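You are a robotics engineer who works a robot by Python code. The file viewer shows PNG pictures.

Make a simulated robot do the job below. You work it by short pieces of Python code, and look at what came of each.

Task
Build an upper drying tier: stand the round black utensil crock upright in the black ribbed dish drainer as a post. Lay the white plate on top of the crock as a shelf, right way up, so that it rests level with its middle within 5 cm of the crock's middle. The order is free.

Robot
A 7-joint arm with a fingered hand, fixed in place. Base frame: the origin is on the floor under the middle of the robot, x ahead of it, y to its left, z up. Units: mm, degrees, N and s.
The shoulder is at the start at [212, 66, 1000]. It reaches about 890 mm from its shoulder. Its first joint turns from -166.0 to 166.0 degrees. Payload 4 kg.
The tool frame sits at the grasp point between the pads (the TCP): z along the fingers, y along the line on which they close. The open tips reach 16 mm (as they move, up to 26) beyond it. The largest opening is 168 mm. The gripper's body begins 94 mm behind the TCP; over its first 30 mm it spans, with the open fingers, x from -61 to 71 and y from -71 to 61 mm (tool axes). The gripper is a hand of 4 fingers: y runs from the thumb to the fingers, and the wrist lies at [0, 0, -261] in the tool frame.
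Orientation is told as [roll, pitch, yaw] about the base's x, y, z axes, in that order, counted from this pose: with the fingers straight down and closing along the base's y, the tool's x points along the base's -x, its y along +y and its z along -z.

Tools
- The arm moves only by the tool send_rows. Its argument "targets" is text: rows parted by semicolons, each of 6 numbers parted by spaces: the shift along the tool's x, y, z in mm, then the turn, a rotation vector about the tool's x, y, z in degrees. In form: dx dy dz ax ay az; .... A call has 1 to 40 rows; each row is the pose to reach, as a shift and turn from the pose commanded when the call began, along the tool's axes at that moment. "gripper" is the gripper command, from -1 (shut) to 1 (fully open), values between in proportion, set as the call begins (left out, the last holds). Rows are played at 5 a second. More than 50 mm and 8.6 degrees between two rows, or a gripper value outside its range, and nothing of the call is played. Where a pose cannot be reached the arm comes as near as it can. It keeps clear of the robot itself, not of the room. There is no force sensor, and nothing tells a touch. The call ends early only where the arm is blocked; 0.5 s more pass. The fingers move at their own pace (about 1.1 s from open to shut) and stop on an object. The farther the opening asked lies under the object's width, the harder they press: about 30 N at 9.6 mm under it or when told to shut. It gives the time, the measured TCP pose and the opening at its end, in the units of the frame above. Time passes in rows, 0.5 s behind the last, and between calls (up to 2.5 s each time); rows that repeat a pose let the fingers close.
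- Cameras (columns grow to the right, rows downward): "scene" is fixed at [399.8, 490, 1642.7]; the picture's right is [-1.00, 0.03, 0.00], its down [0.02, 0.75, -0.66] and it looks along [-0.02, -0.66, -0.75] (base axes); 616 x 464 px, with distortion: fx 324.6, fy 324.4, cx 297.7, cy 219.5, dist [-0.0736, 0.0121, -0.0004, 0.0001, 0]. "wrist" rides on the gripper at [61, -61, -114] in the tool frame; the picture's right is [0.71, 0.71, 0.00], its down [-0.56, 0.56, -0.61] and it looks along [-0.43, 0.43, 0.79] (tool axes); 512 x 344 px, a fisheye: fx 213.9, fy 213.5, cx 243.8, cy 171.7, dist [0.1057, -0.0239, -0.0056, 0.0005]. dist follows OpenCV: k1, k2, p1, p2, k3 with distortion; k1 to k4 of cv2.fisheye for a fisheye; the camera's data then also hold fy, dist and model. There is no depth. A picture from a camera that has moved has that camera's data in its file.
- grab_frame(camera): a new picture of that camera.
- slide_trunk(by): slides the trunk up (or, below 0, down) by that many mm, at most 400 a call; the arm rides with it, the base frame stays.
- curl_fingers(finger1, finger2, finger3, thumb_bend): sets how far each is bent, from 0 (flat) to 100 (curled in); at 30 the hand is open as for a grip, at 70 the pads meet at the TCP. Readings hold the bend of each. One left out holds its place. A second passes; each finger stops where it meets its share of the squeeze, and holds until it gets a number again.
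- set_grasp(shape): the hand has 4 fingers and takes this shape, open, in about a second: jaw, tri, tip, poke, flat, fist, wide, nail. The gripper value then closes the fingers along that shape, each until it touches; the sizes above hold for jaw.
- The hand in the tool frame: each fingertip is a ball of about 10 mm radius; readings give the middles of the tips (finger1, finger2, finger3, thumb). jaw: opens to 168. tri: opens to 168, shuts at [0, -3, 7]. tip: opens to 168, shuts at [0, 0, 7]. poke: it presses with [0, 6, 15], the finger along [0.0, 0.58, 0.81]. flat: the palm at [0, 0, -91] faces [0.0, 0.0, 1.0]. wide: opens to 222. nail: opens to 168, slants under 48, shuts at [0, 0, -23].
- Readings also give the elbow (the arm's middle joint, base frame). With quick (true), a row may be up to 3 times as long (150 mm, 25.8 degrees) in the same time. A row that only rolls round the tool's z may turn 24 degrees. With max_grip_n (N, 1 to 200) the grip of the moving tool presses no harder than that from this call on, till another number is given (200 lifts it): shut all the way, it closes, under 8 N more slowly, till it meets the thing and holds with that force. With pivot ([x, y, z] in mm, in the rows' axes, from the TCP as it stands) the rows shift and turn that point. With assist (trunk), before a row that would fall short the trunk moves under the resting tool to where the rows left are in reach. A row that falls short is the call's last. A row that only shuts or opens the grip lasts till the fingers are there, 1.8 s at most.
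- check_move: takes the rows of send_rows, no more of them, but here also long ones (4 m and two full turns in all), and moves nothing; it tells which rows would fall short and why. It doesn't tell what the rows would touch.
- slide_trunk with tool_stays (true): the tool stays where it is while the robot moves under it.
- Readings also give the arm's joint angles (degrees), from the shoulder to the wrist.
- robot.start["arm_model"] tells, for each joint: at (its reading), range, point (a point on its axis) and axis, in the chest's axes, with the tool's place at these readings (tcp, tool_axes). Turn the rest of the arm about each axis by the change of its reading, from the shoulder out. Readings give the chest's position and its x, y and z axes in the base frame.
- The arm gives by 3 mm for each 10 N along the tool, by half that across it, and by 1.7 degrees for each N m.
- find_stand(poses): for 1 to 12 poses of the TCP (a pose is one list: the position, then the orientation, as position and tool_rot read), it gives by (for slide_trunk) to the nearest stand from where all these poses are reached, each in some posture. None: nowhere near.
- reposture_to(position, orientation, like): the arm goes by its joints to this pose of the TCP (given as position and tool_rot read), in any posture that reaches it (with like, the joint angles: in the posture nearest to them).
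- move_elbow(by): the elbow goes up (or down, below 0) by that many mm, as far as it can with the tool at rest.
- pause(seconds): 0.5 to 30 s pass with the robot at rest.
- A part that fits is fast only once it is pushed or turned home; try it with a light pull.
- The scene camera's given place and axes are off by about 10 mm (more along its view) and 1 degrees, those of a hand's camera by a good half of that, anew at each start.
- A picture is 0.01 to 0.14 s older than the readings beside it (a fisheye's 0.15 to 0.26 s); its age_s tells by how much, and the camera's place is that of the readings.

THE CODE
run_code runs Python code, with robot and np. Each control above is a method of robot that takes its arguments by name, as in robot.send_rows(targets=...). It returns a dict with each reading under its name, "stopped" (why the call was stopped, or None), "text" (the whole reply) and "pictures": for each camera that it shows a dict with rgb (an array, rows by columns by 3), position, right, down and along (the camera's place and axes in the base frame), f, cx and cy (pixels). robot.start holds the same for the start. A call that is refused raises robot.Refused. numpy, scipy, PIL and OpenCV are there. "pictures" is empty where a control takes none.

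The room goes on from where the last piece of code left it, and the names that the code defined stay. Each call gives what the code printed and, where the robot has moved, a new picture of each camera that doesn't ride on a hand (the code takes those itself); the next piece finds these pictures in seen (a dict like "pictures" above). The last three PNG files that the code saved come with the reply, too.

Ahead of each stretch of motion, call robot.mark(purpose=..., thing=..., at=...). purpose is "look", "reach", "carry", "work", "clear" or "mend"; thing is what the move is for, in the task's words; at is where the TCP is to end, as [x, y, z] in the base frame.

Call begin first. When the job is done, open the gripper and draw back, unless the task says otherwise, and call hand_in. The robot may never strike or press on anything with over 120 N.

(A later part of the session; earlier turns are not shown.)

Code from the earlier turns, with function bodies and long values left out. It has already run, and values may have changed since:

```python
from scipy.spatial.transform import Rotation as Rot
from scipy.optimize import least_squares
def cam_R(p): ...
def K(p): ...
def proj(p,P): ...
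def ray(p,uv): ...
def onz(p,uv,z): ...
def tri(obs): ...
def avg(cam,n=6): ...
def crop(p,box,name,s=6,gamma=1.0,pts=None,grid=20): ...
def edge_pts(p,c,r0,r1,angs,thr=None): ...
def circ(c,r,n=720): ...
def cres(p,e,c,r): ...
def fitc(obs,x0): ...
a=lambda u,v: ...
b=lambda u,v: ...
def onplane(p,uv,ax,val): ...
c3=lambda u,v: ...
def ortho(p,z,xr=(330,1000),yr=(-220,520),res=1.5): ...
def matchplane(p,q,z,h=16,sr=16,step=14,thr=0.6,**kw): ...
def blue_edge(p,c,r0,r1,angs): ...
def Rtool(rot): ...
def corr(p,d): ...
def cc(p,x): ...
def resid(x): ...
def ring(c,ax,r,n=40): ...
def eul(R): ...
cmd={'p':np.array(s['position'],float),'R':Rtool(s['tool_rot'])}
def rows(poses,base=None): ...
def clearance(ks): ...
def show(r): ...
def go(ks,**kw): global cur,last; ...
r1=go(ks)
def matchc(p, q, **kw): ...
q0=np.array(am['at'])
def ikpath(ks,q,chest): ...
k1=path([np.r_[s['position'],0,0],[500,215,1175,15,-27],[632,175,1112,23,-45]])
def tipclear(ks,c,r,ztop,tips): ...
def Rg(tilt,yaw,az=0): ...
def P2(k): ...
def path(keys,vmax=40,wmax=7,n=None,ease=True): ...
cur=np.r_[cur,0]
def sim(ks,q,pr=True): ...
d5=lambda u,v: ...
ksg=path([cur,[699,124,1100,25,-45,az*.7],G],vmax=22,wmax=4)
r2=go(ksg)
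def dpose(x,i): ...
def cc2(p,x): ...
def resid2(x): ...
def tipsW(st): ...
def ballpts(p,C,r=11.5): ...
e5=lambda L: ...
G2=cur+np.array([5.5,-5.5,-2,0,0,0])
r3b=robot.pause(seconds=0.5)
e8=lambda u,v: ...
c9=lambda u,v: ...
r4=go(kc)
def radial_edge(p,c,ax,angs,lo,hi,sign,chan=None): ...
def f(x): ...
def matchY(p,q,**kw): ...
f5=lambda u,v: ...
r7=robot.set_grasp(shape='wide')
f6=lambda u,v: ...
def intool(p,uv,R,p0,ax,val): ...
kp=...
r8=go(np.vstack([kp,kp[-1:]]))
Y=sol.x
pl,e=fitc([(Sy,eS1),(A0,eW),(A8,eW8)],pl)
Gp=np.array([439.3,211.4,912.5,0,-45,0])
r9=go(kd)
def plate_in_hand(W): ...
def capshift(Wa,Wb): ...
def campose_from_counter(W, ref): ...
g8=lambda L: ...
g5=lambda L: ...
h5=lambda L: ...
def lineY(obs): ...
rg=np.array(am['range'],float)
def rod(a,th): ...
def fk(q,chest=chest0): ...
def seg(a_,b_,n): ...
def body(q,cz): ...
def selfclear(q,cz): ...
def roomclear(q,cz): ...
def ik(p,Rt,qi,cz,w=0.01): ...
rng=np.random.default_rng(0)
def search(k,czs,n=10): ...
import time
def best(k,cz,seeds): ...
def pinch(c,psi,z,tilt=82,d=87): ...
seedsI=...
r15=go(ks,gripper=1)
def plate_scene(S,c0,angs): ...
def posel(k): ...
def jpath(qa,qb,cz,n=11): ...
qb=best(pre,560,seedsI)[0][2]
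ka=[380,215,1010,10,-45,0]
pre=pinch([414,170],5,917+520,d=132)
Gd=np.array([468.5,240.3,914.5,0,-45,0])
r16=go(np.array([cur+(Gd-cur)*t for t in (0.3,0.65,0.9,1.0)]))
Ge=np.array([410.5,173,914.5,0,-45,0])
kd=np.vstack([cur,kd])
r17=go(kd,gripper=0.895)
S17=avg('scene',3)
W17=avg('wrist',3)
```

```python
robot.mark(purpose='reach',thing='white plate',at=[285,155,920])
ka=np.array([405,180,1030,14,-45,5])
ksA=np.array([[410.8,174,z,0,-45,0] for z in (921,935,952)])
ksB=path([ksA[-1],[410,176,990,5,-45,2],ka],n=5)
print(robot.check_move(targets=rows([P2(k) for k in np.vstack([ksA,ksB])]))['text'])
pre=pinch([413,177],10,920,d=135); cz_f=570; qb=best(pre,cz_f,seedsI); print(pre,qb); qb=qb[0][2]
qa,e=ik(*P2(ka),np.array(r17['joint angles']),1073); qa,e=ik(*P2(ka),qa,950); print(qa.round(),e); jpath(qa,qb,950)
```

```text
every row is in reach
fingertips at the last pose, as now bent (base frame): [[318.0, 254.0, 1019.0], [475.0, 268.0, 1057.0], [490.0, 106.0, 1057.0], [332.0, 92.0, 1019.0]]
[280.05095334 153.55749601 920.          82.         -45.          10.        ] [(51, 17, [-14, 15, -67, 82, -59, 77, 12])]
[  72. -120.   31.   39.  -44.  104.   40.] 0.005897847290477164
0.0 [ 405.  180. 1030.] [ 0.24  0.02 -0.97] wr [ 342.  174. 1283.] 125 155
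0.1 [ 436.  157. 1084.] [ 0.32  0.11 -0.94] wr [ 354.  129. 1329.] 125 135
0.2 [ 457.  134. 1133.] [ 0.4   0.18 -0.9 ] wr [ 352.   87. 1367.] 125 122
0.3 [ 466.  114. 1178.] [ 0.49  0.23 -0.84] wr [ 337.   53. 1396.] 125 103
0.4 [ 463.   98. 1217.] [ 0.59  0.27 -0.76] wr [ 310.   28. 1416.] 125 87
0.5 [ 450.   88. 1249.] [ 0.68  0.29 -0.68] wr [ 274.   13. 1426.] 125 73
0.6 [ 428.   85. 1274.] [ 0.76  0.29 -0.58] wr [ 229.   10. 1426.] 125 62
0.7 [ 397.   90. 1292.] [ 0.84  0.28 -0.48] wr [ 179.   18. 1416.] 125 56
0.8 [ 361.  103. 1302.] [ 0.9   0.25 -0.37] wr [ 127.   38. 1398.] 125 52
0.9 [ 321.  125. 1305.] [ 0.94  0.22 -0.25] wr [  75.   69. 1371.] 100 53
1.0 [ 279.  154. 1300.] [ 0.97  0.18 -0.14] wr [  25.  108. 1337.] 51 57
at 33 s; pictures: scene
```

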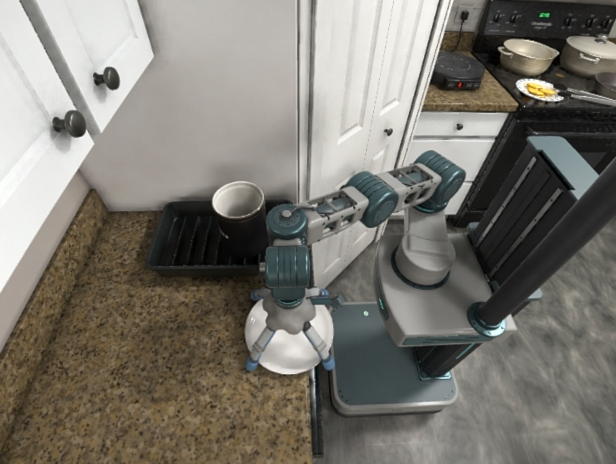

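```python
r18=go(ksA)
r19=go(ksB,gripper=-0.42)
r20=robot.slide_trunk(by=-125,tool_stays=True); show(r20); last=r20
S20=avg('scene',3)
print(plate_scene(S20,[413,177,927.5],list(range(40,205,5))))
cz=r20['chest position'][2]
jpath(r20['joint angles'],qb,cz)
```

```text
{'stopped': None, 'clock': 33.7, 'position': [409.5, 174.1, 952.3], 'tool_rot': [0.0, 0.1, -45.2], 'finger_gap': 210.2, 'bend': [13.0, 15.0, 13.0, 4.0], 'fingertips': [[115.2, 0.4, -8.0], [-0.1, 113.2, -7.4], [-114.8, -0.7, -7.2], [-0.4, -114.5, -7.3]], 'joint angles': [93.6, -129.1, 59.5, 30.6, -61.8, 89.8, 52.5], 'elbow': [246.0, -23.1, 1174.2], 'chest position': [2.1, -0.1, 1075.2]}
err [-1.3  0.1  0.3] [ 0.07  0.07 -0.2 ]
{'stopped': None, 'clock': 35.3, 'position': [405.8, 179.5, 1031.3], 'tool_rot': [10.2, -9.8, -40.9], 'finger_gap': 106.7, 'bend': [44.0, 43.0, 44.0, 46.0], 'fingertips': [[65.4, 0.0, 7.0], [0.3, 66.0, 7.3], [-63.9, -0.1, 8.0], [0.4, -60.9, 6.5]], 'joint angles': [97.7, -136.4, 55.5, 20.9, -77.9, 97.9, 65.8], 'elbow': [223.7, -16.1, 1195.1], 'chest position': [1.9, -0.3, 1075.2]}
err [ 0.8 -0.5  1.3] [ 0.18 -0.09 -0.  ]
{'stopped': None, 'clock': 37.9, 'position': [405.3, 179.9, 1031.7], 'tool_rot': [10.1, -9.8, -40.9], 'finger_gap': 64.6, 'bend': [55.0, 55.0, 55.0, 54.0], 'fingertips': [[41.8, 0.3, 7.1], [-0.4, 41.5, 6.8], [-40.6, 0.0, 7.0], [-0.5, -41.8, 5.0]], 'joint angles': [68.0, -116.1, 28.1, 42.6, -47.3, 102.9, 43.9], 'elbow': [227.1, -39.7, 1164.4], 'chest position': [-0.3, 0.3, 948.6]}
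(array([412.7, 176.7]), np.float64(0.3))
0.0 [ 405.  180. 1031.] [ 0.24  0.02 -0.97] wr [ 342.  174. 1284.] 125 150
0.1 [ 435.  159. 1083.] [ 0.31  0.11 -0.94] wr [ 353.  130. 1328.] 125 133
0.2 [ 454.  138. 1130.] [ 0.4   0.18 -0.9 ] wr [ 350.   90. 1365.] 125 115
0.3 [ 462.  119. 1174.] [ 0.49  0.24 -0.84] wr [ 334.   57. 1393.] 125 97
0.4 [ 459.  104. 1212.] [ 0.58  0.28 -0.77] wr [ 307.   32. 1411.] 125 82
0.5 [ 446.   94. 1243.] [ 0.67  0.29 -0.68] wr [ 271.   17. 1420.] 125 70
0.6 [ 424.   91. 1268.] [ 0.76  0.29 -0.58] wr [ 227.   14. 1420.] 125 61
0.7 [ 394.   95. 1286.] [ 0.83  0.28 -0.48] wr [ 177.   22. 1411.] 125 55
0.8 [ 359.  107. 1297.] [ 0.89  0.25 -0.37] wr [ 126.   41. 1394.] 125 52
0.9 [ 320.  127. 1301.] [ 0.94  0.22 -0.26] wr [  74.   70. 1368.] 99 53
1.0 [ 279.  154. 1299.] [ 0.97  0.18 -0.14] wr [  25.  108. 1335.] 51 57
at 38 s; pictures: scene
```

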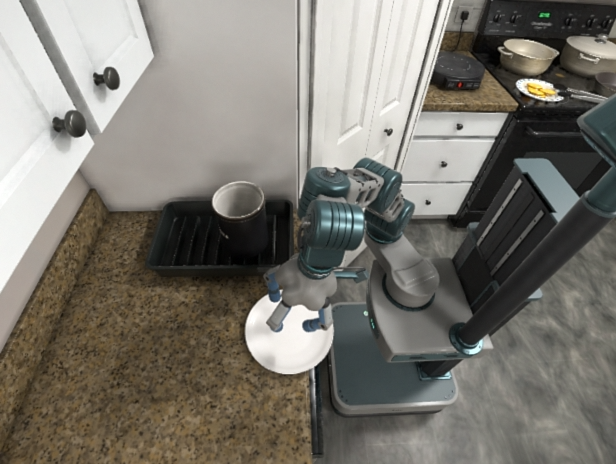

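```python
pc=np.array([412.7,176.7])
pre=pinch(pc,10,922,d=135); up=cz-570
hi=pre+[0,0,up,0,0,0]; print(hi,up)
p,R=P2(hi)
r21=robot.reposture_to(position=p.round(1).tolist(),orientation=eul(R).round(2).tolist(),like=[float(v) for v in qb]); show(r21); print(r21['text']); last=r21
cur=hi.copy(); cmd['p'],cmd['R']=P2(cur)
print('err',np.round(np.array(r21['position'])-cmd['p'],1),Rot.from_matrix(Rtool(r21['tool_rot'])@cmd['R'].T).as_rotvec(degrees=True).round(2))
W21=avg('wrist',3); crop(W21,(0,0,512,344),'b.png',s=3)
```

```text
[ 279.75095334  153.25749601 1300.6          82.          -45.           10.        ] 378.6
{'stopped': None, 'clock': 41.7, 'position': [362.5, 97.9, 1303.9], 'tool_rot': [62.7, -30.5, -57.1], 'finger_gap': 64.4, 'bend': [55.0, 55.0, 55.0, 54.0], 'fingertips': [[41.8, 0.3, 7.1], [-0.4, 41.5, 6.8], [-40.6, 0.0, 7.0], [-0.5, -41.8, 5.0]], 'joint angles': [89.3, -136.4, 22.5, 1.1, -84.8, 116.3, 62.9], 'elbow': [153.4, -68.1, 1195.1], 'chest position': [0.1, -0.0, 963.1]}
clock: 41.7
position: [362.5, 97.9, 1303.9]
tool_rot: [62.7, -30.5, -57.1]
finger_gap: 64.4
shape: wide
bend: [55.0, 55.0, 55.0, 54.0]
fingertips: [[41.8, 0.3, 7.1], [-0.4, 41.5, 6.8], [-40.6, 0.0, 7.0], [-0.5, -41.8, 5.0]]
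joint angles: [89.3, -136.4, 22.5, 1.1, -84.8, 116.3, 62.9]
elbow: [153.4, -68.1, 1195.1]
trunk travel left (down, up): [-432.0, 158.0]
chest position: [0.1, -0.0, 963.1]
chest axes: [[1.0, 0.0, 0.0], [0.0, 1.0, 0.0], [0.0, 0.0, 1.0]]
err [ 82.7 -55.4   3.3] [ 7.02 17.47  5.05]
at 42 s; pictures: scene, b.png
```

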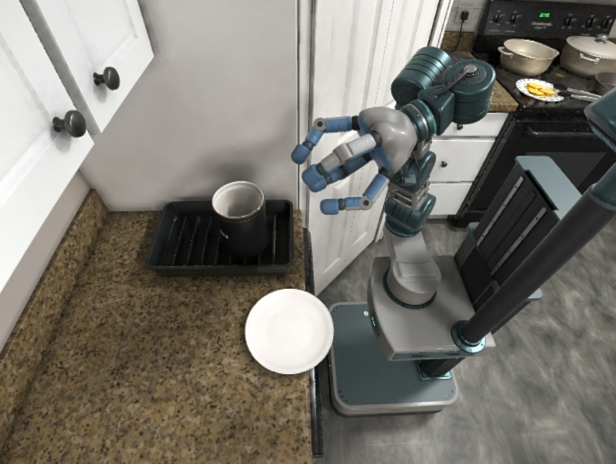

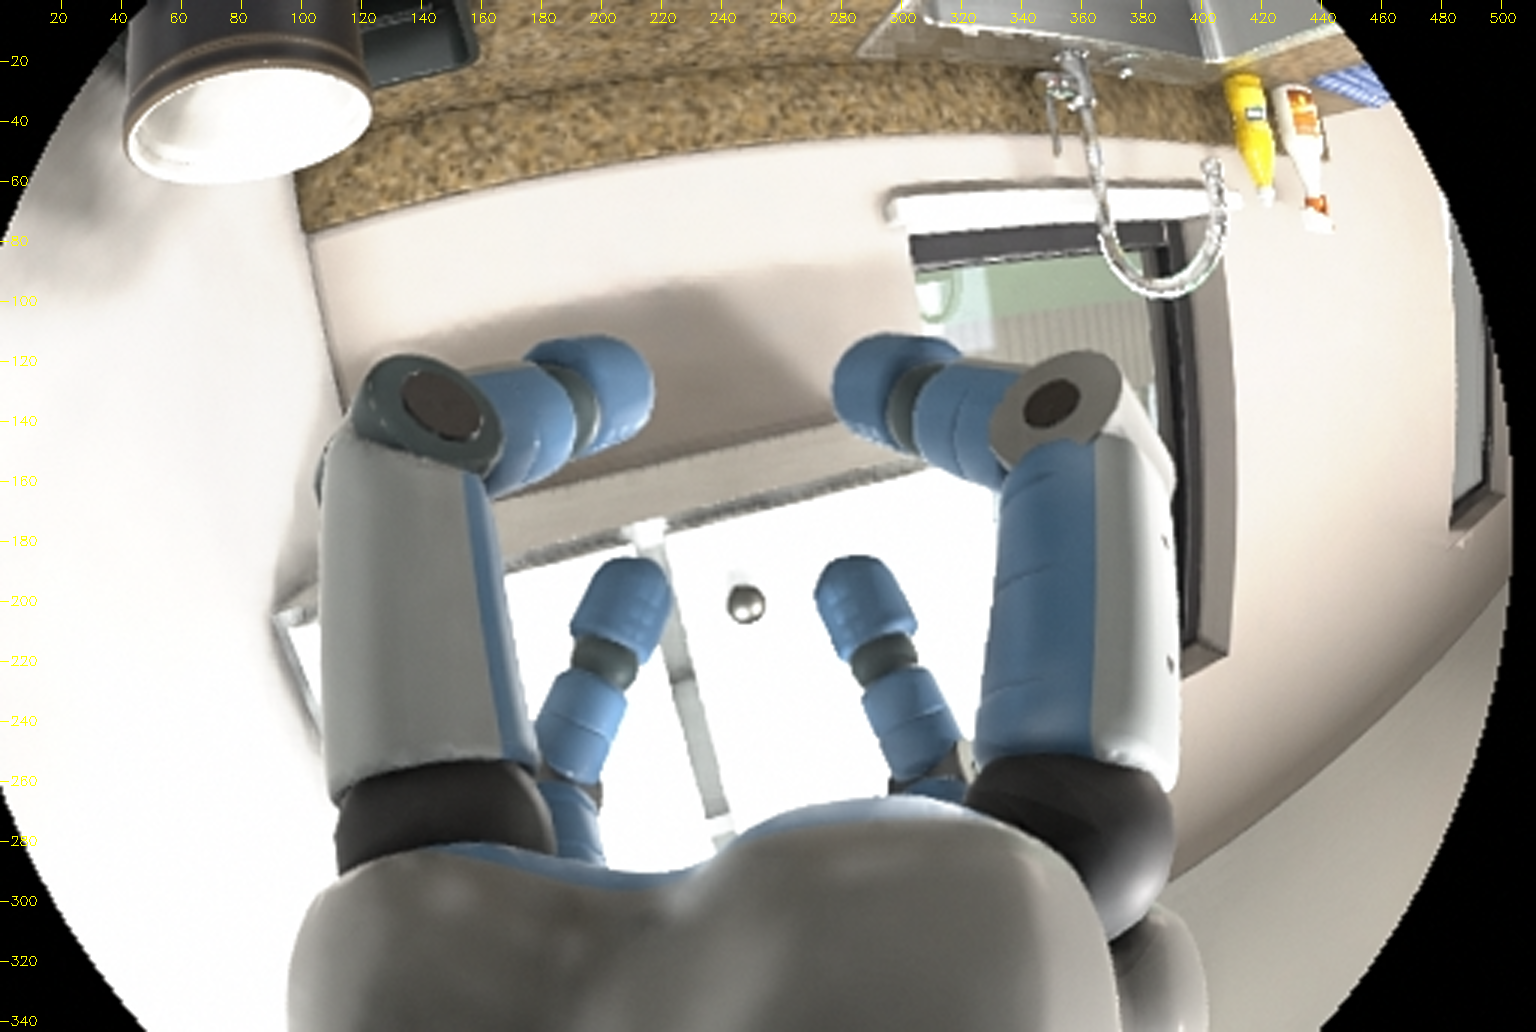

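```python
c=robot.check_move(targets='0 0 0 0 0 0'); print(c['text'])
print(tipsW(r21).round(), (cmd['p']+np.array(r21['fingertips'])@cmd['R'].T).round())
P,A,t,R=fk(np.array(r21['joint angles']),np.array(r21['chest position'])); print(P.round(),t.round())
print(eul(cmd['R']), Rtool(eul(cmd['R']))[:,2], Rtool(r21['tool_rot'])[:,2])
S21=avg('scene',3); crop(S21,(270,0,616,380),'a.png',s=4,gamma=0.8)
```

```text
every row is in reach
fingertips at the last pose, as now bent (base frame): [[277.0, 183.0, 1270.0], [286.0, 184.0, 1329.0], [296.0, 127.0, 1328.0], [287.0, 124.0, 1270.0]]
[[ 349.  130. 1280.]
 [ 374.  126. 1333.]
 [ 388.   71. 1322.]
 [ 361.   73. 1270.]] [[ 277.  183. 1271.]
 [ 285.  184. 1329.]
 [ 295.  127. 1328.]
 [ 286.  124. 1271.]]
[[  60.   -0.  803.]
 [  62. -166.  883.]
 [  62. -166.  963.]
 [ 153.  -68. 1192.]
 [ 188.  -30. 1400.]
 [ 135.   22. 1406.]
 [ 196.   43. 1379.]] [ 363.   98. 1303.]
[ 78.75868711 -44.44507997 -72.07686194] [ 0.97522367  0.17195825 -0.1391731 ] [ 0.87254205  0.28722558 -0.39518583]
at 42 s; pictures: scene, a.png
```

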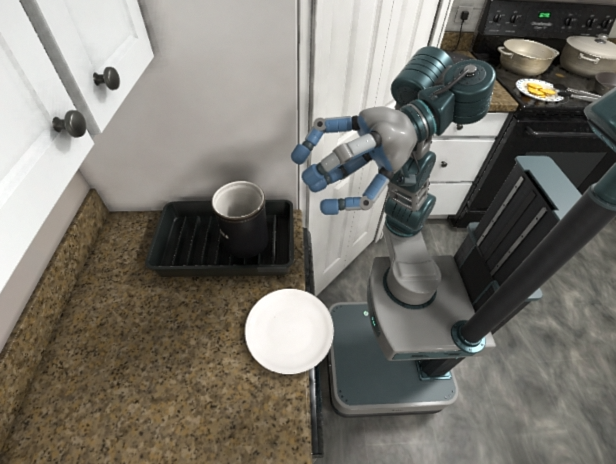

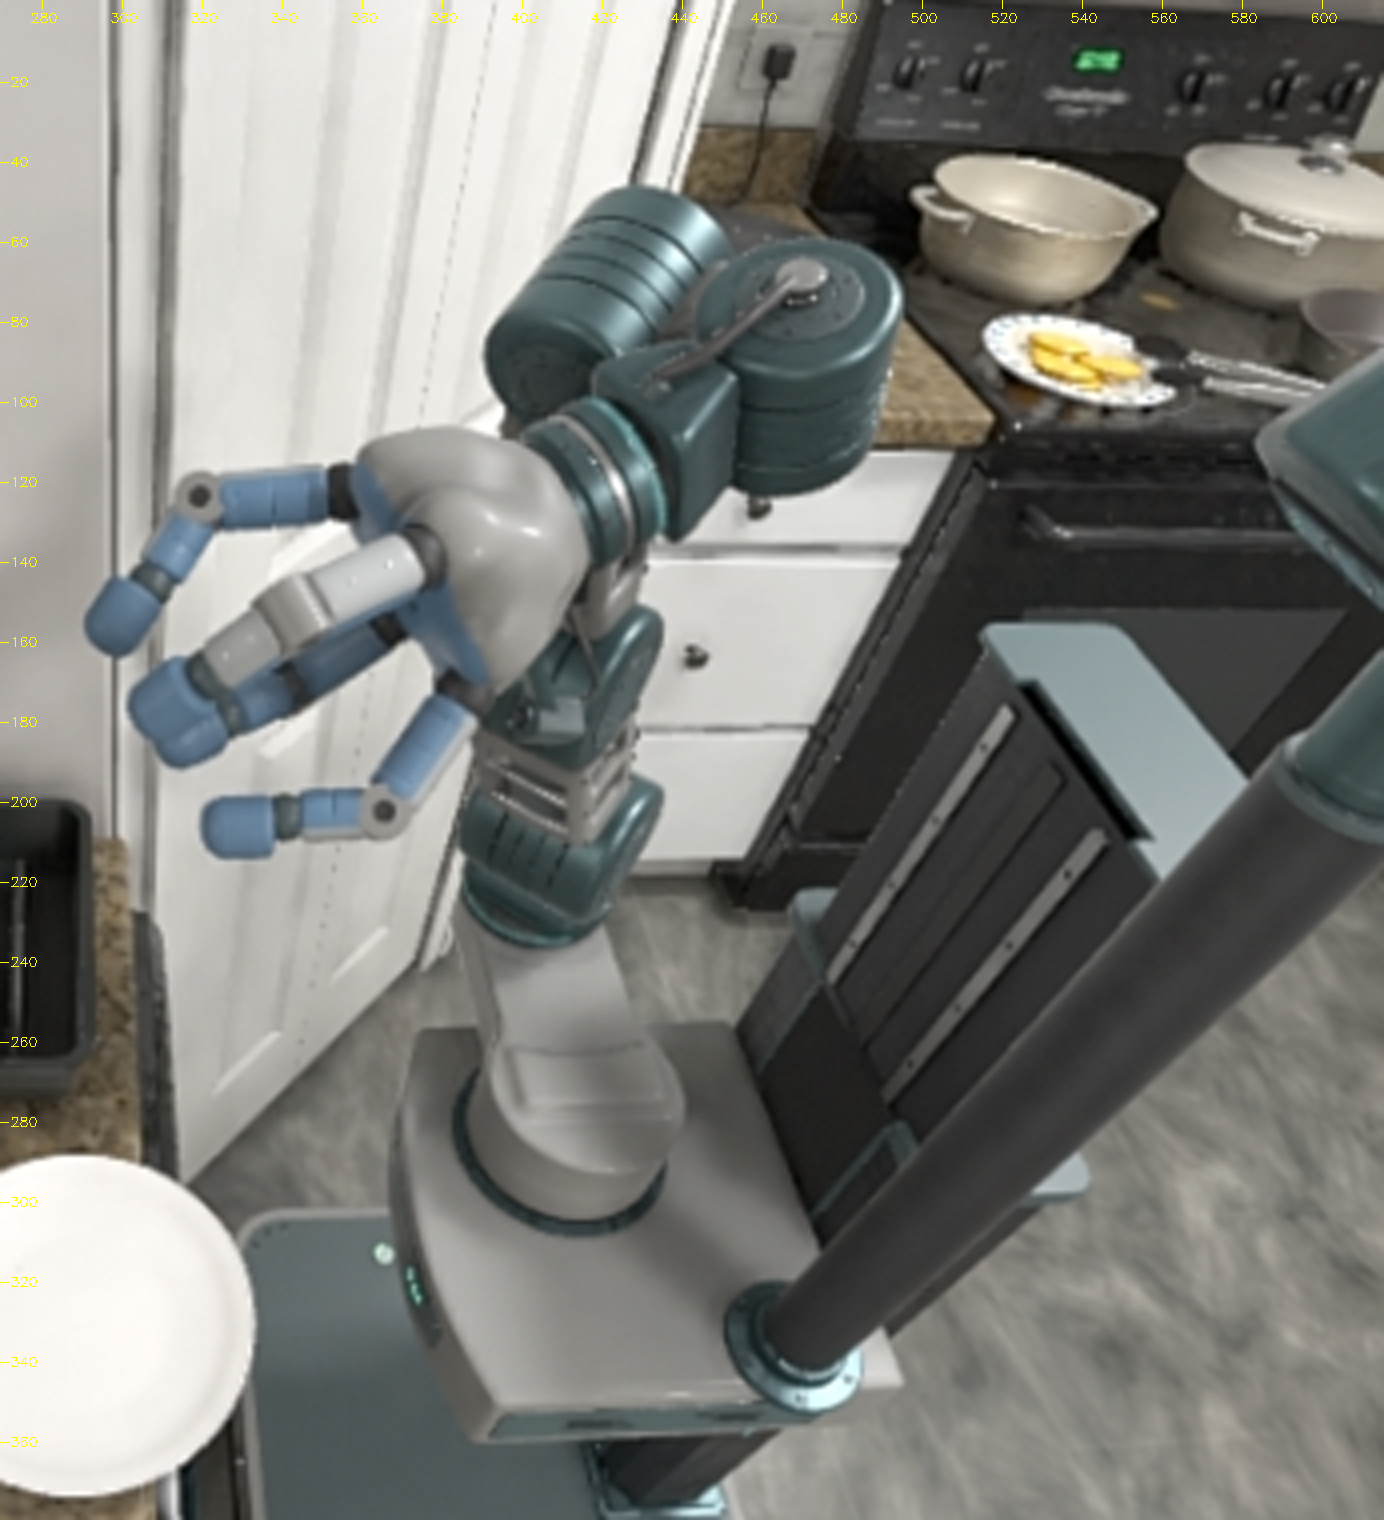

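```python
def manifold(k,cz,qi,j1s):
    p,Rt=P2(k); q=np.array(qi,float); out=[]
    for j1 in j1s:
        def f(x):
            _,_,t,R=fk(np.r_[j1,x],np.array([0,0,cz])); return np.r_[t-p,5*Rot.from_matrix(R@Rt.T).as_rotvec(degrees=True)]
        r=least_squares(f,q[1:],max_nfev=80); q=np.r_[j1,r.x]; ok=(np.minimum(q-rg[:,0],rg[:,1]-q).min())
        out.append(q); print('  ',q.round().astype(int),'err',np.linalg.norm(r.fun).round(1),'margin',ok.round(),'elbow z',fk(q,np.array([0,0,cz]))[0][3,2].round())
    return out
print('target'); manifold(hi,963,qb,range(-14,80,12))
# what a least-change solver does on the pose path of the joint interpolation
q=np.array(r20['joint angles']); 
for t in np.linspace(0,1,21)[1:]:
    qq=np.array(r20['joint angles'])*(1-t)+np.array(qb)*t; _,_,tt,R=fk(qq,np.array([0,0,948.6])); q,e=ik(tt,R,q,948.6,w=0.05)
    if round(t*20)%2==0: print(round(t,1),qq.round(),q.round(),round(e,1))
```

```text
target
   [-14  16 -71  87 -55  75   8] err 0.0 margin 13.0 elbow z 1083.0
   [ -2  10 -63  74 -83  72  35] err 0.0 margin 1.0 elbow z 1114.0
   [  10    8  -51   46 -114   59   68] err 1.4 margin -30.0 elbow z 1157.0
   [  22    4  -49   39 -115   50   70] err 3.7 margin -31.0 elbow z 1162.0
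   [  34    0  -49   35 -113   41   71] err 5.1 margin -29.0 elbow z 1163.0
   [  46   -5  -48   31 -111   33   71] err 5.5 margin -27.0 elbow z 1165.0
   [  58   -9  -47   28 -109   26   71] err 4.7 margin -25.0 elbow z 1167.0
   [  70  -14  -47   25 -107   19   71] err 2.9 margin -23.0 elbow z 1170.0
0.1 [  60. -103.   19.   47.  -48.  100.   41.] [  65. -109.   22.   42.  -43.  101.   35.] 0.0
0.2 [ 52. -90.   9.  50. -50.  98.  38.] [  64. -103.   17.   40.  -40.  100.   29.] 0.0
0.3 [ 43. -77.  -0.  54. -51.  95.  34.] [  64. -100.   14.   37.  -40.   99.   25.] 0.0
0.4 [ 35. -64. -10.  58. -52.  93.  31.] [  66. -100.   12.   32.  -44.   98.   27.] 0.0
0.5 [ 27. -51. -19.  62. -53.  90.  28.] [  70. -103.   13.   25.  -53.   99.   34.] 0.0
0.6 [ 19. -37. -29.  66. -54.  87.  25.] [  73. -110.   16.   15.  -64.  104.   45.] 0.0
0.7 [ 11. -24. -38.  70. -55.  85.  22.] [  76. -122.   20.    4.  -73.  115.   54.] 0.1
0.8 [  2. -11. -48.  74. -57.  82.  18.] [  89. -135.   21.    2.  -84.  115.   61.] 21.6
0.9 [ -6.   2. -57.  78. -58.  80.  15.] [  86. -135.   19.    2.  -84.  115.   57.] 67.3
1.0 [-14.  15. -67.  82. -59.  77.  12.] [  83. -135.   17.    2.  -84.  115.   52.] 120.7
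at 42 s; pictures: none, as the robot has not moved
```

```python
def jac(q,cz):
    P,A,t,R=fk(q,np.array([0,0,cz])); return np.vstack([np.cross(A,t-P).T,A.T*286.5])*np.pi/180,t,R
def rv(E):
    c=np.clip((np.trace(E)-1)/2,-1,1); th=np.arccos(c); v=np.array([E[2,1]-E[1,2],E[0,2]-E[2,0],E[1,0]-E[0,1]])
    return v*0.5*(th/np.sin(th) if th>1e-6 else 1)
def track(poses,q,cz,W=np.ones(7),its=3,ka_=0.0):
    q=np.array(q,float); Q=[]; E=[]
    for p,Rt in poses:
        for it in range(its):
            J,t,R=jac(q,cz); e=np.r_[p-t,286.5*rv(Rt@R.T)]; w=W.copy()
            u=(q-rg.mean(1))/(np.diff(rg,axis=1)[:,0]/2); bias=-ka_*np.sign(u)*np.maximum(np.abs(u)-0.7,0)
            for _ in range(3):
                Jw=J*w; G=Jw.T@np.linalg.inv(Jw@J.T+0.02*np.eye(6)); b_=bias*w; dq=G@(e-J@b_)+b_
                bad=((q+dq>rg[:,1])&(dq>0)|(q+dq<rg[:,0])&(dq<0))&(w>1e-3)
                if not bad.any(): break
                w[bad]=1e-4
            m=np.abs(dq).max(); dq*=min(1,8/max(m,1e-9)); q=np.clip(q+dq,rg[:,0],rg[:,1])
        J,t,R=jac(q,cz); Q.append(q.copy()); E.append(np.linalg.norm(np.r_[p-t,286.5*rv(Rt@R.T)]))
    return np.array(Q),np.array(E)
data=[(np.c_[k1,np.zeros(len(k1))],q0,1078,r1),(ksg,r1['joint angles'],1079,r2),(kp,r7['joint angles'],1055,r8),
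      (path([[468.5,240.3,914.5,0,-45,0],Ge],n=9),r16['joint angles'],1068,r17),(np.vstack([ksA,ksB]),r17['joint angles'],1075,r19),
      (path([ka,ka+[0,0,126,0,0,0]],n=8),r19['joint angles'],1075,r20),(path([[439.8,212.5,975,0,-45,0],Gp],n=6),r8['joint angles'],1060,r9)]
for ka_ in (0,2,5):
    print(ka_)
    for ks_,qq,cz_,rr in data:
        Q,E=track([P2(k) for k in ks_],qq,cz_,ka_=ka_); print('  ',(Q[-1]-rr['joint angles']).round(),E.max().round(1))
```

```text
0
   [-2.  3. -1.  2. -6. -0.  6.] 14.4
   [-3.  4. -1.  1. -4. -0.  3.] 0.0
   [ 0. -0. -0.  0.  0.  0. -1.] 0.0
   [-2.  2. -1.  1. -3.  0.  3.] 0.0
   [-2.  2. -1.  1. -2.  0.  3.] 0.0
   [ 0. -0.  0.  0. -0.  0.  0.] 0.0
   [-1.  1. -1.  1. -2.  0.  2.] 0.0
2
   [-2.  3. -1.  2. -6. -0.  6.] 14.5
   [-1.  1. -0.  0. -2. -0.  1.] 0.0
   [ 0. -0. -0.  0. -1.  0.  0.] 0.0
   [-3.  3. -1.  1. -4.  0.  5.] 0.0
   [-3.  2. -1.  2. -2.  0.  3.] 0.0
   [-1.  1. -0.  1. -1. -0.  1.] 0.0
   [-2.  2. -1.  1. -4.  0.  4.] 0.0
5
   [-1.  2. -1.  1. -4. -0.  4.] 14.6
   [ 1. -1. -0. -0.  1.  0. -1.] 0.0
   [-0.  0. -0.  0. -2.  0.  1.] 0.0
   [-3.  3. -1.  1. -4.  0.  4.] 0.0
   [-4.  3. -1.  2. -4.  0.  5.] 0.0
   [-2.  2. -1.  2. -3. -0.  3.] 0.0
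   [-2.  3. -1.  1. -6.  0.  5.] 0.0
at 42 s; pictures: none, as the robot has not moved
```

```python
def keyof(p,R):
    z=R[:,2]; tilt=np.degrees(np.arccos(-z[2])); az=np.degrees(np.arctan2(z[1],z[0])); M=Rg(tilt,0,az).T@R
    k=np.r_[p,tilt,0,az]; ys=np.arange(-180,180,0.05); k[4]=-np.degrees(np.arctan2(M[1,0],M[0,0])); return k
k21=keyof(np.array(r21['position']),Rtool(r21['tool_rot'])); print(k21,np.abs(P2(k21)[1]-Rtool(r21['tool_rot'])).max())
def Rg(tilt,yaw,az=0): return rod([0,0,1],np.radians(az))@rod([0,1,0],np.radians(-tilt))@rod([0,0,1],np.radians(yaw))@np.diag([-1.,1,-1])
qS=np.clip(r21['joint angles'],rg[:,0],rg[:,1]); czS=963
def tipclr(k):
    p=np.array(k[:3]); return min(np.linalg.norm(np.maximum([635-p[0],1365-p[2]],0))-80, np.linalg.norm(np.maximum([np.hypot(p[0]-528,p[1]+65)-62,p[2]-1100],0))-80, p[2]-1020, p[1]+200-90 if p[0]>250 else 99)
def plan(x,n=22):
    V=x[:-1].reshape(-1,5); keys=[k21]+[np.r_[v[:4],-45,v[4]] for v in V]+[np.r_[pre[:2],x[-1],pre[3:]]]
    return path(keys,n=n,ease=False)
def cost(x,pr=False,W=np.ones(7),n=22):
    ks=plan(x,n); Q,E=track([P2(k) for k in ks],qS,czS,its=2,W=W,ka_=1)
    L=np.linalg.norm(np.diff(np.vstack([k21,ks])*[1,1,1,4,4,4],axis=0),axis=1).sum()
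    mg=np.minimum(Q-rg[:,0],rg[:,1]-Q).min(1)
    sc=np.array([min(selfclear(q,czS),roomclear(q,czS),tipclr(k)+30) for q,k in zip(Q[1::3],ks[1::3])])
    c=L/100+0.3*np.maximum(E-1,0).sum()+0.5*max(0,14-mg[-1])+0.05*np.maximum(40-sc,0).sum()+0.02*np.maximum(8-mg[3:],0).sum()+0.1*max(0,x[-1]-1350)+0.1*max(0,1270-x[-1])+0.03*abs(Q[-1,0]+14)+0.01*np.abs(np.diff(Q,axis=0)).max(1).sum()
    if pr:
        for k,q,e,m in zip(ks,Q,E,mg): print(k.round(),q.round(),e.round(1),m.round(),round(min(selfclear(q,czS),roomclear(q,czS))))
    return c
def cem(mu,sd,gens,pop,T):
    t_=time.time(); C=np.diag(np.array(sd,float)**2); mu=np.array(mu,float); bx,bc=mu,1e9
    for g in range(gens):
        Xs=rng.multivariate_normal(mu,C,pop); cs=np.array([cost(x) for x in Xs]); i=np.argsort(cs)[:max(4,pop//5)]
        if cs[i[0]]<bc: bx,bc=Xs[i[0]],cs[i[0]]
        D=Xs[i]-mu; C=0.65*C+0.35*D.T@D/len(i); mu=Xs[i].mean(0)
        if time.time()-t_>T: break
    return bx,bc,g
t_=time.time(); x0_=np.r_[480,250,1250,50,20,400,250,1330,80,10,1315]; print(cost(x0_),time.time()-t_)
res=cem(x0_,[100,130,90,20,30]*2+[20],40,40,80); print(res); cost(res[0],True)
```

```text
[ 362.5          97.9        1303.9          66.72243566  -56.46046873   18.2206407 ] 1.6653345369377348e-16
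197.27892802190223 0.09010791778564453
(array([ 495.30968031,  238.55115681, 1167.96110179,   23.31118159,   33.51448734,  368.94294125,  186.4608628 , 1343.41203109,   54.06830684,
         33.16369157, 1316.49412297]), np.float64(10.49789861063711), 25)
[ 393.  125. 1270.   57.  -55.   21.] [  77. -125.   23.    6.  -75.  113.   53.] 0.5 2.0 106
[ 419.  150. 1242.   49.  -53.   23.] [  67. -115.   23.   12.  -65.  110.   43.] 0.3 5.0 110
[ 440.  172. 1219.   42.  -51.   26.] [  58. -105.   22.   18.  -56.  107.   32.] 0.3 8.0 114
[ 458.  191. 1202.   36.  -49.   28.] [ 49. -96.  21.  23. -46. 106.  20.] 0.3 9.0 109
[ 472.  207. 1188.   32.  -48.   30.] [ 41. -89.  20.  27. -36. 106.   9.] 0.3 9.0 93
[ 482.  221. 1179.   28.  -47.   31.] [ 34. -82.  20.  29. -28. 106.  -2.] 0.2 9.0 81
[ 490.  230. 1172.   25.  -46.   32.] [ 29. -77.  20.  29. -22. 107.  -9.] 0.0 8.0 73
[ 494.  236. 1169.   24.  -45.   33.] [ 25. -73.  21.  29. -19. 108. -14.] 0.0 7.0 68
[ 495.  239. 1168.   23.  -45.   34.] [ 24. -72.  21.  29. -17. 109. -16.] 0.0 6.0 67
[ 491.  237. 1176.   24.  -45.   34.] [ 24. -72.  20.  28. -18. 109. -15.] 0.0 6.0 66
[ 479.  232. 1200.   27.  -45.   33.] [ 22. -71.  18.  26. -20. 111. -13.] 0.0 4.0 64
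[ 461.  224. 1232.   31.  -45.   33.] [ 19. -69.  14.  23. -22. 115. -10.] 0.1 0.0 61
[ 439.  215. 1269.   37.  -45.   33.] [  8. -59.   4.  28. -25. 115.  -8.] 0.9 0.0 54
[ 415.  205. 1303.   42.  -45.   33.] [ -5. -43.  -6.  32. -25. 115. -11.] 2.2 0.0 53
[ 392.  196. 1330.   48.  -45.   33.] [-14. -31. -12.  32. -22. 115. -17.] 0.8 0.0 57
[ 373.  188. 1343.   53.  -45.   33.] [-16. -29. -18.  36. -27. 112. -12.] 0.1 3.0 59
[ 356.  181. 1343.   58.  -45.   32.] [-17. -26. -27.  46. -35. 106.  -5.] 0.7 9.0 60
[ 340.  175. 1343.   62.  -45.   30.] [-19. -19. -34.  54. -43. 100.   1.] 0.1 15.0 61
[ 324.  169. 1340.   67.  -45.   26.] [-21.  -9. -41.  61. -50.  95.   6.] 0.2 20.0 63
[ 309.  164. 1336.   72.  -45.   21.] [-20.   0. -48.  67. -56.  89.  11.] 0.4 26.0 63
[ 294.  158. 1328.   77.  -45.   16.] [-18.   9. -56.  73. -61.  82.  14.] 0.2 23.0 60
[ 280.  153. 1316.   82.  -45.   10.] [-13.  14. -65.  79. -64.  77.  16.] 0.1 19.0 56
at 42 s; pictures: none, as the robot has not moved
```

```python
res2=cem(res[0],[25,30,25,6,10]*2+[10],30,40,60); print(res2)
for xx in (res[0],res2[0]):
    ks=plan(xx,30)
    for ka_ in (0,2,6):
        for W in (np.ones(7),np.array([.6,1,1,1,1,1,1.]),np.array([1,1,1,1,2,2,2.])):
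            Q,E=track([P2(k) for k in ks],qS,czS,W=W,ka_=ka_); print(ka_,W[[0,4]],Q[-1].round(),E.max().round(1))
cost(res2[0],True)
```

```text
(array([ 430.3564907 ,  138.62164516, 1229.25646685,   27.76649663,   23.84204545,  371.21664752,  135.69987569, 1345.01610829,   58.08370992,
         24.38063107, 1312.60977256]), np.float64(8.7459731648013), 17)
0 [1. 1.] [-12.  14. -65.  78. -65.  77.  18.] 0.1
0 [0.6 1. ] [-11.  13. -64.  77. -68.  77.  20.] 0.2
0 [1. 2.] [ -8.  11. -59.  69. -83.  77.  35.] 0.1
2 [1. 1.] [-12.  14. -65.  79. -64.  77.  17.] 0.1
2 [0.6 1. ] [-13.  14. -65.  79. -64.  77.  16.] 0.2
2 [1. 2.] [ -8.  12. -61.  72. -78.  77.  31.] 0.1
6 [1. 1.] [-13.  15. -66.  80. -61.  77.  14.] 0.1
6 [0.6 1. ] [-13.  14. -65.  80. -62.  77.  15.] 0.2
6 [1. 2.] [ -9.  12. -61.  72. -77.  77.  30.] 0.1
0 [1. 1.] [-11.  13. -65.  79. -66.  77.  19.] 0.3
0 [0.6 1. ] [-11.  13. -65.  79. -67.  76.  19.] 0.5
0 [1. 2.] [ -6.  11. -60.  70. -83.  76.  36.] 0.6
2 [1. 1.] [-12.  14. -66.  80. -64.  77.  17.] 0.4
2 [0.6 1. ] [-11.  14. -66.  80. -65.  77.  17.] 0.5
2 [1. 2.] [ -7.  11. -61.  72. -80.  76.  33.] 0.6
6 [1. 1.] [-13.  15. -67.  81. -61.  77.  14.] 0.4
6 [0.6 1. ] [-13.  14. -67.  81. -62.  77.  14.] 0.5
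6 [1. 2.] [ -9.  12. -63.  76. -73.  76.  25.] 0.6
[ 378.  105. 1284.   58.  -54.   19.] [  81. -128.   21.    6.  -72.  115.   50.] 0.7 0.0 103
[ 391.  112. 1268.   50.  -52.   20.] [  71. -120.   18.   12.  -61.  115.   40.] 0.3 0.0 102
[ 403.  119. 1255.   44.  -51.   21.] [  63. -112.   15.   18.  -51.  115.   30.] 0.4 0.0 101
[ 412.  125. 1245.   39.  -49.   22.] [  53. -102.   11.   25.  -44.  115.   22.] 0.3 0.0 100
[ 419.  130. 1238.   34.  -48.   22.] [ 44. -93.   8.  31. -37. 115.  15.] 0.2 0.0 98
[ 425.  134. 1233.   31.  -46.   23.] [ 36. -84.   4.  36. -32. 115.   8.] 0.2 0.0 83
[ 428.  137. 1231.   29.  -46.   23.] [ 29. -76.   1.  40. -28. 115.   2.] 0.2 0.0 73
[ 430.  138. 1229.   28.  -45.   24.] [ 25. -71.  -1.  42. -25. 115.  -2.] 0.2 0.0 67
[ 430.  139. 1230.   28.  -45.   24.] [ 23. -69.  -2.  43. -25. 115.  -2.] 0.0 0.0 66
[ 427.  138. 1241.   30.  -45.   24.] [ 18. -64.  -5.  44. -26. 115.  -3.] 0.2 0.0 60
[ 421.  138. 1260.   34.  -45.   24.] [  9. -53. -10.  45. -26. 115.  -5.] 0.5 0.0 54
[ 412.  137. 1283.   38.  -45.   24.] [  1. -41. -15.  44. -24. 115. -10.] 0.5 0.0 52
[ 402.  137. 1307.   44.  -45.   24.] [ -5. -34. -17.  41. -24. 115. -12.] 0.1 0.0 53
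[ 391.  136. 1327.   49.  -45.   24.] [ -8. -31. -19.  38. -27. 114. -10.] 0.0 1.0 54
[ 380.  136. 1341.   55.  -45.   24.] [-10. -28. -23.  40. -32. 111.  -7.] 0.0 4.0 54
[ 369.  136. 1345.   59.  -45.   24.] [-10. -25. -28.  47. -38. 106.  -3.] 0.0 9.0 55
[ 357.  137. 1345.   63.  -45.   24.] [-11. -21. -34.  53. -44. 100.   2.] 0.0 15.0 55
[ 344.  139. 1343.   67.  -45.   22.] [-12. -14. -39.  59. -50.  95.   6.] 0.0 20.0 56
[ 329.  141. 1340.   71.  -45.   20.] [-13.  -6. -45.  64. -55.  90.  10.] 0.0 25.0 57
[ 314.  145. 1334.   75.  -45.   17.] [-13.   1. -51.  69. -60.  85.  13.] 0.0 24.0 57
[ 297.  149. 1325.   78.  -45.   13.] [-13.   8. -58.  74. -63.  80.  16.] 0.0 21.0 56
[ 280.  153. 1313.   82.  -45.   10.] [-11.  13. -65.  79. -66.  77.  19.] 0.1 18.0 55
at 42 s; pictures: none, as the robot has not moved
```

```python
v1=np.array([490,232,1175,24.5,-45,33]); v2=np.array([369,186,1343,54,-45,33]); v3=np.r_[pre[:2],1316,pre[3:]]
sA=np.vstack([k21,path([k21,v1],n=10)]); sB=path([v1,v2,v3],n=20)
Q,E=track([P2(k) for k in np.vstack([sA,sB])],qS,czS,ka_=2); print(Q[[10,-1]].round(),E.max())
c=robot.check_move(targets=rows([P2(k) for k in np.vstack([sA,sB])])); print(c['text'])
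if c['text'].startswith('every'):
    robot.mark(purpose='mend',thing='white plate',at=v1[:3].tolist())
    r22=go(sA,quick=True); print(r22['text'])
```

```text
[[ 26. -74.  20.  28. -19. 109. -13.]
 [-32.  28. -72.  92. -26.  76. -20.]] 4.351739952157954
would fall short: row 17, 18, 19, 20, 21 (row 17: joint 6 at its end (1 is at the shoulder); short by 27.0 mm and 3.0 degrees; another posture of the arm reaches the last pose; with assist the robot looks for a place from which the rows are in reach)
fingertips at the last pose, as now bent (base frame): [[277.0, 183.0, 1286.0], [286.0, 184.0, 1344.0], [296.0, 127.0, 1344.0], [287.0, 124.0, 1286.0]]
at 42 s; pictures: scene
```

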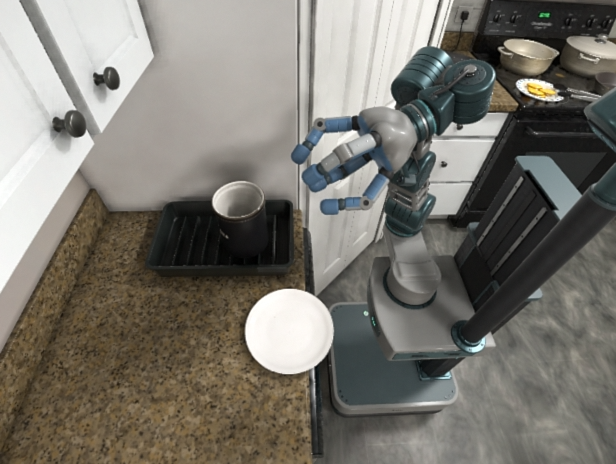

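```python
def cost(x,pr=False,W=np.ones(7),n=22):
    ks=plan(x,n); Q,E=track([P2(k) for k in ks],qS,czS,its=2,W=W,ka_=1)
    L=np.linalg.norm(np.diff(np.vstack([k21,ks])*[1,1,1,4,4,4],axis=0),axis=1).sum()
    mg=np.minimum(Q-rg[:,0],rg[:,1]-Q).min(1)
    sc=np.array([min(selfclear(q,czS),roomclear(q,czS),tipclr(k)+30) for q,k in zip(Q[1::3],ks[1::3])])
    c=L/100+0.3*np.maximum(E-1,0).sum()+0.5*max(0,14-mg[-1])+0.05*np.maximum(40-sc,0).sum()+0.4*np.maximum(5-mg[2:],0).sum()+0.1*max(0,x[-1]-1350)+0.1*max(0,1270-x[-1])+0.03*abs(Q[-1,0]+14)+0.01*np.abs(np.diff(Q,axis=0)).max(1).sum()
    if pr:
        for k,q,e,m in zip(ks,Q,E,mg): print(k.round(),q.round(),e.round(1),m.round(),round(min(selfclear(q,czS),roomclear(q,czS))))
    return c
res3=cem(np.r_[520,290,1160,28,38,390,240,1320,60,35,1312],[35,50,30,8,15]*2+[12],40,40,95); print(res3); cost(res3[0],True)
print(robot.check_move(targets=rows([P2(k) for k in np.vstack([k21,plan(res3[0],30)])]))['text'])
```

```text
(array([ 485.28505951,  220.89664235, 1094.91366252,   21.873952  ,   46.43119547,  409.51974241,  157.62020083, 1300.0556929 ,   55.8782994 ,
         38.65098331, 1342.03166984]), np.float64(10.126542317103691), 28)
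[ 388.  123. 1255.   57.  -55.   23.] [  88. -128.   23.    9.  -83.  104.   56.] 0.8 1.0 113
[ 411.  145. 1214.   48.  -53.   28.] [  82. -120.   23.   17.  -78.   98.   47.] 0.2 6.0 120
[ 430.  164. 1180.   41.  -51.   33.] [  74. -112.   23.   25.  -72.   94.   37.] 0.2 12.0 125
[ 446.  181. 1153.   35.  -49.   36.] [  66. -104.   22.   33.  -65.   91.   26.] 0.2 19.0 125
[ 460.  194. 1131.   31.  -48.   40.] [ 58. -96.  20.  40. -59.  89.  16.] 0.2 25.0 122
[ 470.  205. 1115.   27.  -47.   42.] [ 49. -89.  17.  47. -53.  88.   7.] 0.1 27.0 110
[ 478.  213. 1104.   24.  -46.   44.] [ 42. -81.  14.  54. -47.  87.  -2.] 0.2 28.0 95
[ 483.  218. 1098.   23.  -45.   46.] [ 36. -75.  11.  59. -42.  86.  -9.] 0.2 29.0 84
[ 485.  221. 1095.   22.  -45.   46.] [ 32. -72.   9.  63. -39.  86. -13.] 0.2 29.0 78
[ 484.  219. 1100.   23.  -45.   46.] [ 32. -71.   7.  64. -37.  86. -14.] 0.1 29.0 77
[ 478.  212. 1123.   26.  -45.   46.] [ 31. -71.   3.  66. -33.  85. -18.] 0.5 30.0 76
[ 469.  200. 1158.   31.  -45.   45.] [ 33. -74.  -2.  65. -27.  85. -21.] 0.3 30.0 79
[ 456.  187. 1200.   37.  -45.   44.] [ 33. -74.  -6.  63. -28.  86. -20.] 0.0 29.0 79
[ 442.  174. 1241.   43.  -45.   42.] [ 31. -71. -11.  61. -32.  86. -15.] 0.1 29.0 76
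[ 427.  163. 1276.   50.  -45.   41.] [ 28. -65. -16.  60. -39.  86.  -9.] 0.1 29.0 71
[ 411.  158. 1298.   55.  -45.   39.] [ 22. -56. -22.  61. -46.  84.  -2.] 0.1 31.0 64
[ 395.  157. 1310.   60.  -45.   36.] [ 15. -43. -29.  64. -53.  82.   4.] 0.7 31.0 57
[ 376.  155. 1320.   65.  -45.   33.] [  7. -31. -35.  66. -58.  80.   8.] 0.7 26.0 53
[ 355.  155. 1329.   69.  -45.   28.] [  0. -19. -41.  68. -61.  80.  12.] 0.5 23.0 52
[ 332.  154. 1336.   73.  -45.   23.] [ -6.  -7. -47.  68. -64.  80.  16.] 0.4 20.0 53
[ 306.  153. 1340.   78.  -45.   16.] [-12.   4. -52.  68. -66.  81.  19.] 0.3 18.0 56
[ 280.  153. 1342.   82.  -45.   10.] [-17.  14. -57.  68. -67.  82.  21.] 0.2 17.0 56
would fall short: row 31 (row 31: the arm would meet the robot's body; short by 8.0 mm and 2.0 degrees; the last pose is in reach with the trunk moved by 50.0 mm; with assist the robot looks for a place from which the rows are in reach)
fingertips at the last pose, as now bent (base frame): [[277.0, 183.0, 1312.0], [286.0, 184.0, 1370.0], [296.0, 127.0, 1370.0], [287.0, 124.0, 1312.0]]
at 42 s; pictures: scene
```

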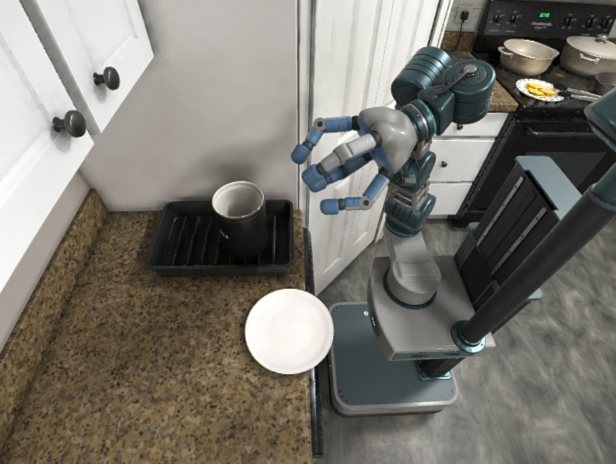

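```python
v1=np.array([485,221,1095,22,-45,46.4]); v2=np.array([409.5,157.6,1290,56,-45,38.6]); v3=np.r_[pre[:2],1312,pre[3:]]
sA=np.vstack([k21,path([k21,v1],n=11)]); sB=path([v1,v2,v3],n=17)
Q,E=track([P2(k) for k in np.vstack([sA,sB])],qS,czS,ka_=2); print(Q[[11,-1]].round(),E.max())
c=robot.check_move(targets=rows([P2(k) for k in np.vstack([sA,sB])])); print(c['text'])
if c['text'].startswith('every'):
    robot.mark(purpose='mend',thing='white plate',at=v1[:3].tolist())
    r22=go(sA,quick=True)
    Q,E=track([P2(k) for k in sB],r22['joint angles'],r22['chest position'][2],ka_=2); print(Q[::2].round(),Q[-1].round(),E.max())
    print(robot.check_move(targets=rows([P2(k) for k in sB]))['text'])
```

```text
[[ 33. -73.   9.  62. -38.  86. -13.]
 [-12.  14. -66.  81. -63.  77.  16.]] 4.351739952157954
every row is in reach
fingertips at the last pose, as now bent (base frame): [[277.0, 183.0, 1282.0], [286.0, 184.0, 1340.0], [296.0, 127.0, 1340.0], [287.0, 124.0, 1282.0]]
{'stopped': None, 'clock': 44.8, 'position': [485.1, 221.2, 1093.6], 'tool_rot': [16.2, -15.4, -0.9], 'finger_gap': 64.4, 'bend': [55.0, 55.0, 55.0, 54.0], 'fingertips': [[41.8, 0.3, 7.1], [-0.4, 41.5, 6.8], [-40.6, 0.0, 7.0], [-0.5, -41.8, 5.0]], 'joint angles': [49.0, -93.4, 17.9, 52.5, -17.5, 87.3, -29.3], 'elbow': [251.5, -43.7, 1207.5], 'chest position': [-0.2, -0.5, 968.5]}
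err [ 0.1  0.2 -1.4] [ 0.25 -0.04 -0.07]
[[  48.  -92.   16.   53.  -17.   87.  -30.]
 [  47.  -91.    9.   56.  -13.   86.  -33.]
 [  50.  -93.    4.   52.  -18.   87.  -28.]
 [  60.  -99.    6.   40.  -38.   87.   -9.]
 [  75. -112.   16.   19.  -60.   88.   14.]
 [  81. -122.   20.    7.  -69.   96.   28.]
 [  68. -123.   16.    5.  -71.  113.   39.]
 [  72. -125.   15.    3.  -75.  114.   43.]
 [  77. -130.   16.    2.  -78.  115.   46.]] [  77. -130.   16.    2.  -78.  115.   46.] 134.66610708936832
every row is in reach
fingertips at the last pose, as now bent (base frame): [[277.0, 183.0, 1282.0], [285.0, 184.0, 1340.0], [296.0, 127.0, 1340.0], [287.0, 124.0, 1282.0]]
at 45 s; pictures: scene
```

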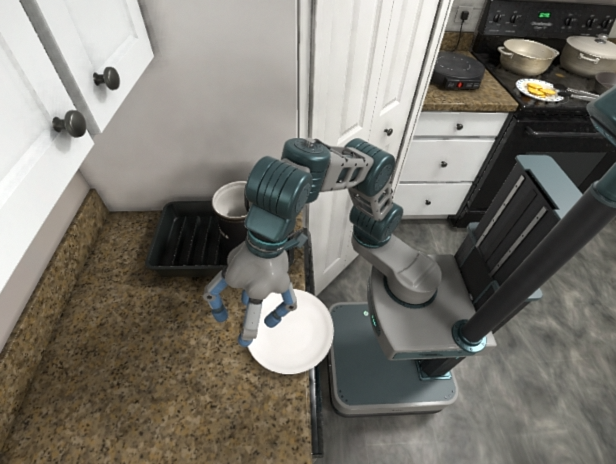

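```python
def track(poses,q,cz,W=np.ones(7),its=3,ka_=0.0,u0=0.7,lam=0.02,kc_=0.0):
    q=np.array(q,float); Q=[]; E=[]; mid=rg.mean(1); hw=np.diff(rg,axis=1)[:,0]/2
    for p,Rt in poses:
        for it in range(its):
            J,t,R=jac(q,cz); e=np.r_[p-t,286.5*rv(Rt@R.T)]; w=W.copy()
            u=(q-mid)/hw; bias=(-ka_*np.sign(u)*np.maximum(np.abs(u)-u0,0)-kc_*u)*3/its
            for _ in range(3):
                Jw=J*w; G=Jw.T@np.linalg.inv(Jw@J.T+lam*np.eye(6)); b_=bias*(w>1e-3); dq=G@(e-J@b_)+b_
                bad=((q+dq>rg[:,1])&(dq>0)|(q+dq<rg[:,0])&(dq<0))&(w>1e-3)
                if not bad.any(): break
                w[bad]=1e-4
            m=np.abs(dq).max(); dq*=min(1,8/max(m,1e-9)); q=np.clip(q+dq,rg[:,0],rg[:,1])
        J,t,R=jac(q,cz); Q.append(q.copy()); E.append(np.linalg.norm(np.r_[p-t,286.5*rv(Rt@R.T)]))
    return np.array(Q),np.array(E)
kc_real=path([G2,[724,117,1057,17,-45,10],[672,117,1093,17,-45,7],[612,92,1121,17,-45,0],[548,0,1123,17,-45,-14],[528,-58,1112,17,-45,-21],[525.7,-67,1090,17,-45,-22]],vmax=30,wmax=5)
data2=data+[(sA,qS,965,r22),(kc_real,r3b['joint angles'],1072,r4)]
def unpack(x): return dict(W=np.exp(np.r_[x[0],x[1],0,x[2],x[3],x[4],x[5]]),ka_=abs(x[6])*5,lam=0.02*np.exp(x[7]),kc_=x[8])
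def fres(x):
    return np.r_[np.concatenate([(track([P2(k) for k in ks_],qq,cz_,its=2,**unpack(x))[0][-1]-rr['joint angles'])[[0,2,4]] for ks_,qq,cz_,rr in data2]),x*1.0]
x=np.zeros(9); x[6]=0.4; print(fres(x).round())
fit=least_squares(fres,x,diff_step=None,x_scale=0.3,max_nfev=25,jac=lambda x:np.array([(fres(x+0.03*e)-fres(x-0.03*e))/0.06 for e in np.eye(9)]).T); print(fit.x.round(2),fit.fun.round()); MP=unpack(fit.x); print(MP)
```

```text
[  1.   1.  -0.  -1.  -0.  -2.   0.  -0.  -0.  -3.  -1.  -4.  -3.  -1.  -2.  -1.  -0.  -1.  -2.  -1.  -4. -14.  -7. -23.  -6.  -1. -14.   0.   0.
   0.   0.   0.   0.   0.   0.   0.]
[-0.2  -0.17 -0.07  0.04  0.06  0.6   0.22 -0.05  0.2 ] [ -1.  -0.  -4.   2.   0.   3.   1.  -0.   4.  -3.  -1.  -3.  -3.  -1.  -2.   3.   2.   3.  -2.  -1.  -5.  -7.  -4.  -9.  -5.  -1. -13.  -0.  -0.
  -0.   0.   0.   1.   0.  -0.   0.]
{'W': array([0.81676908, 0.84010485, 1.        , 0.93200137, 1.04284473, 1.06310253, 1.8240728 ]), 'ka_': np.float64(1.0831339264887578), 'lam': np.float64(0.01904300580583488), 'kc_': np.float64(0.1996151183887246)}
at 45 s; pictures: none, as the robot has not moved
```

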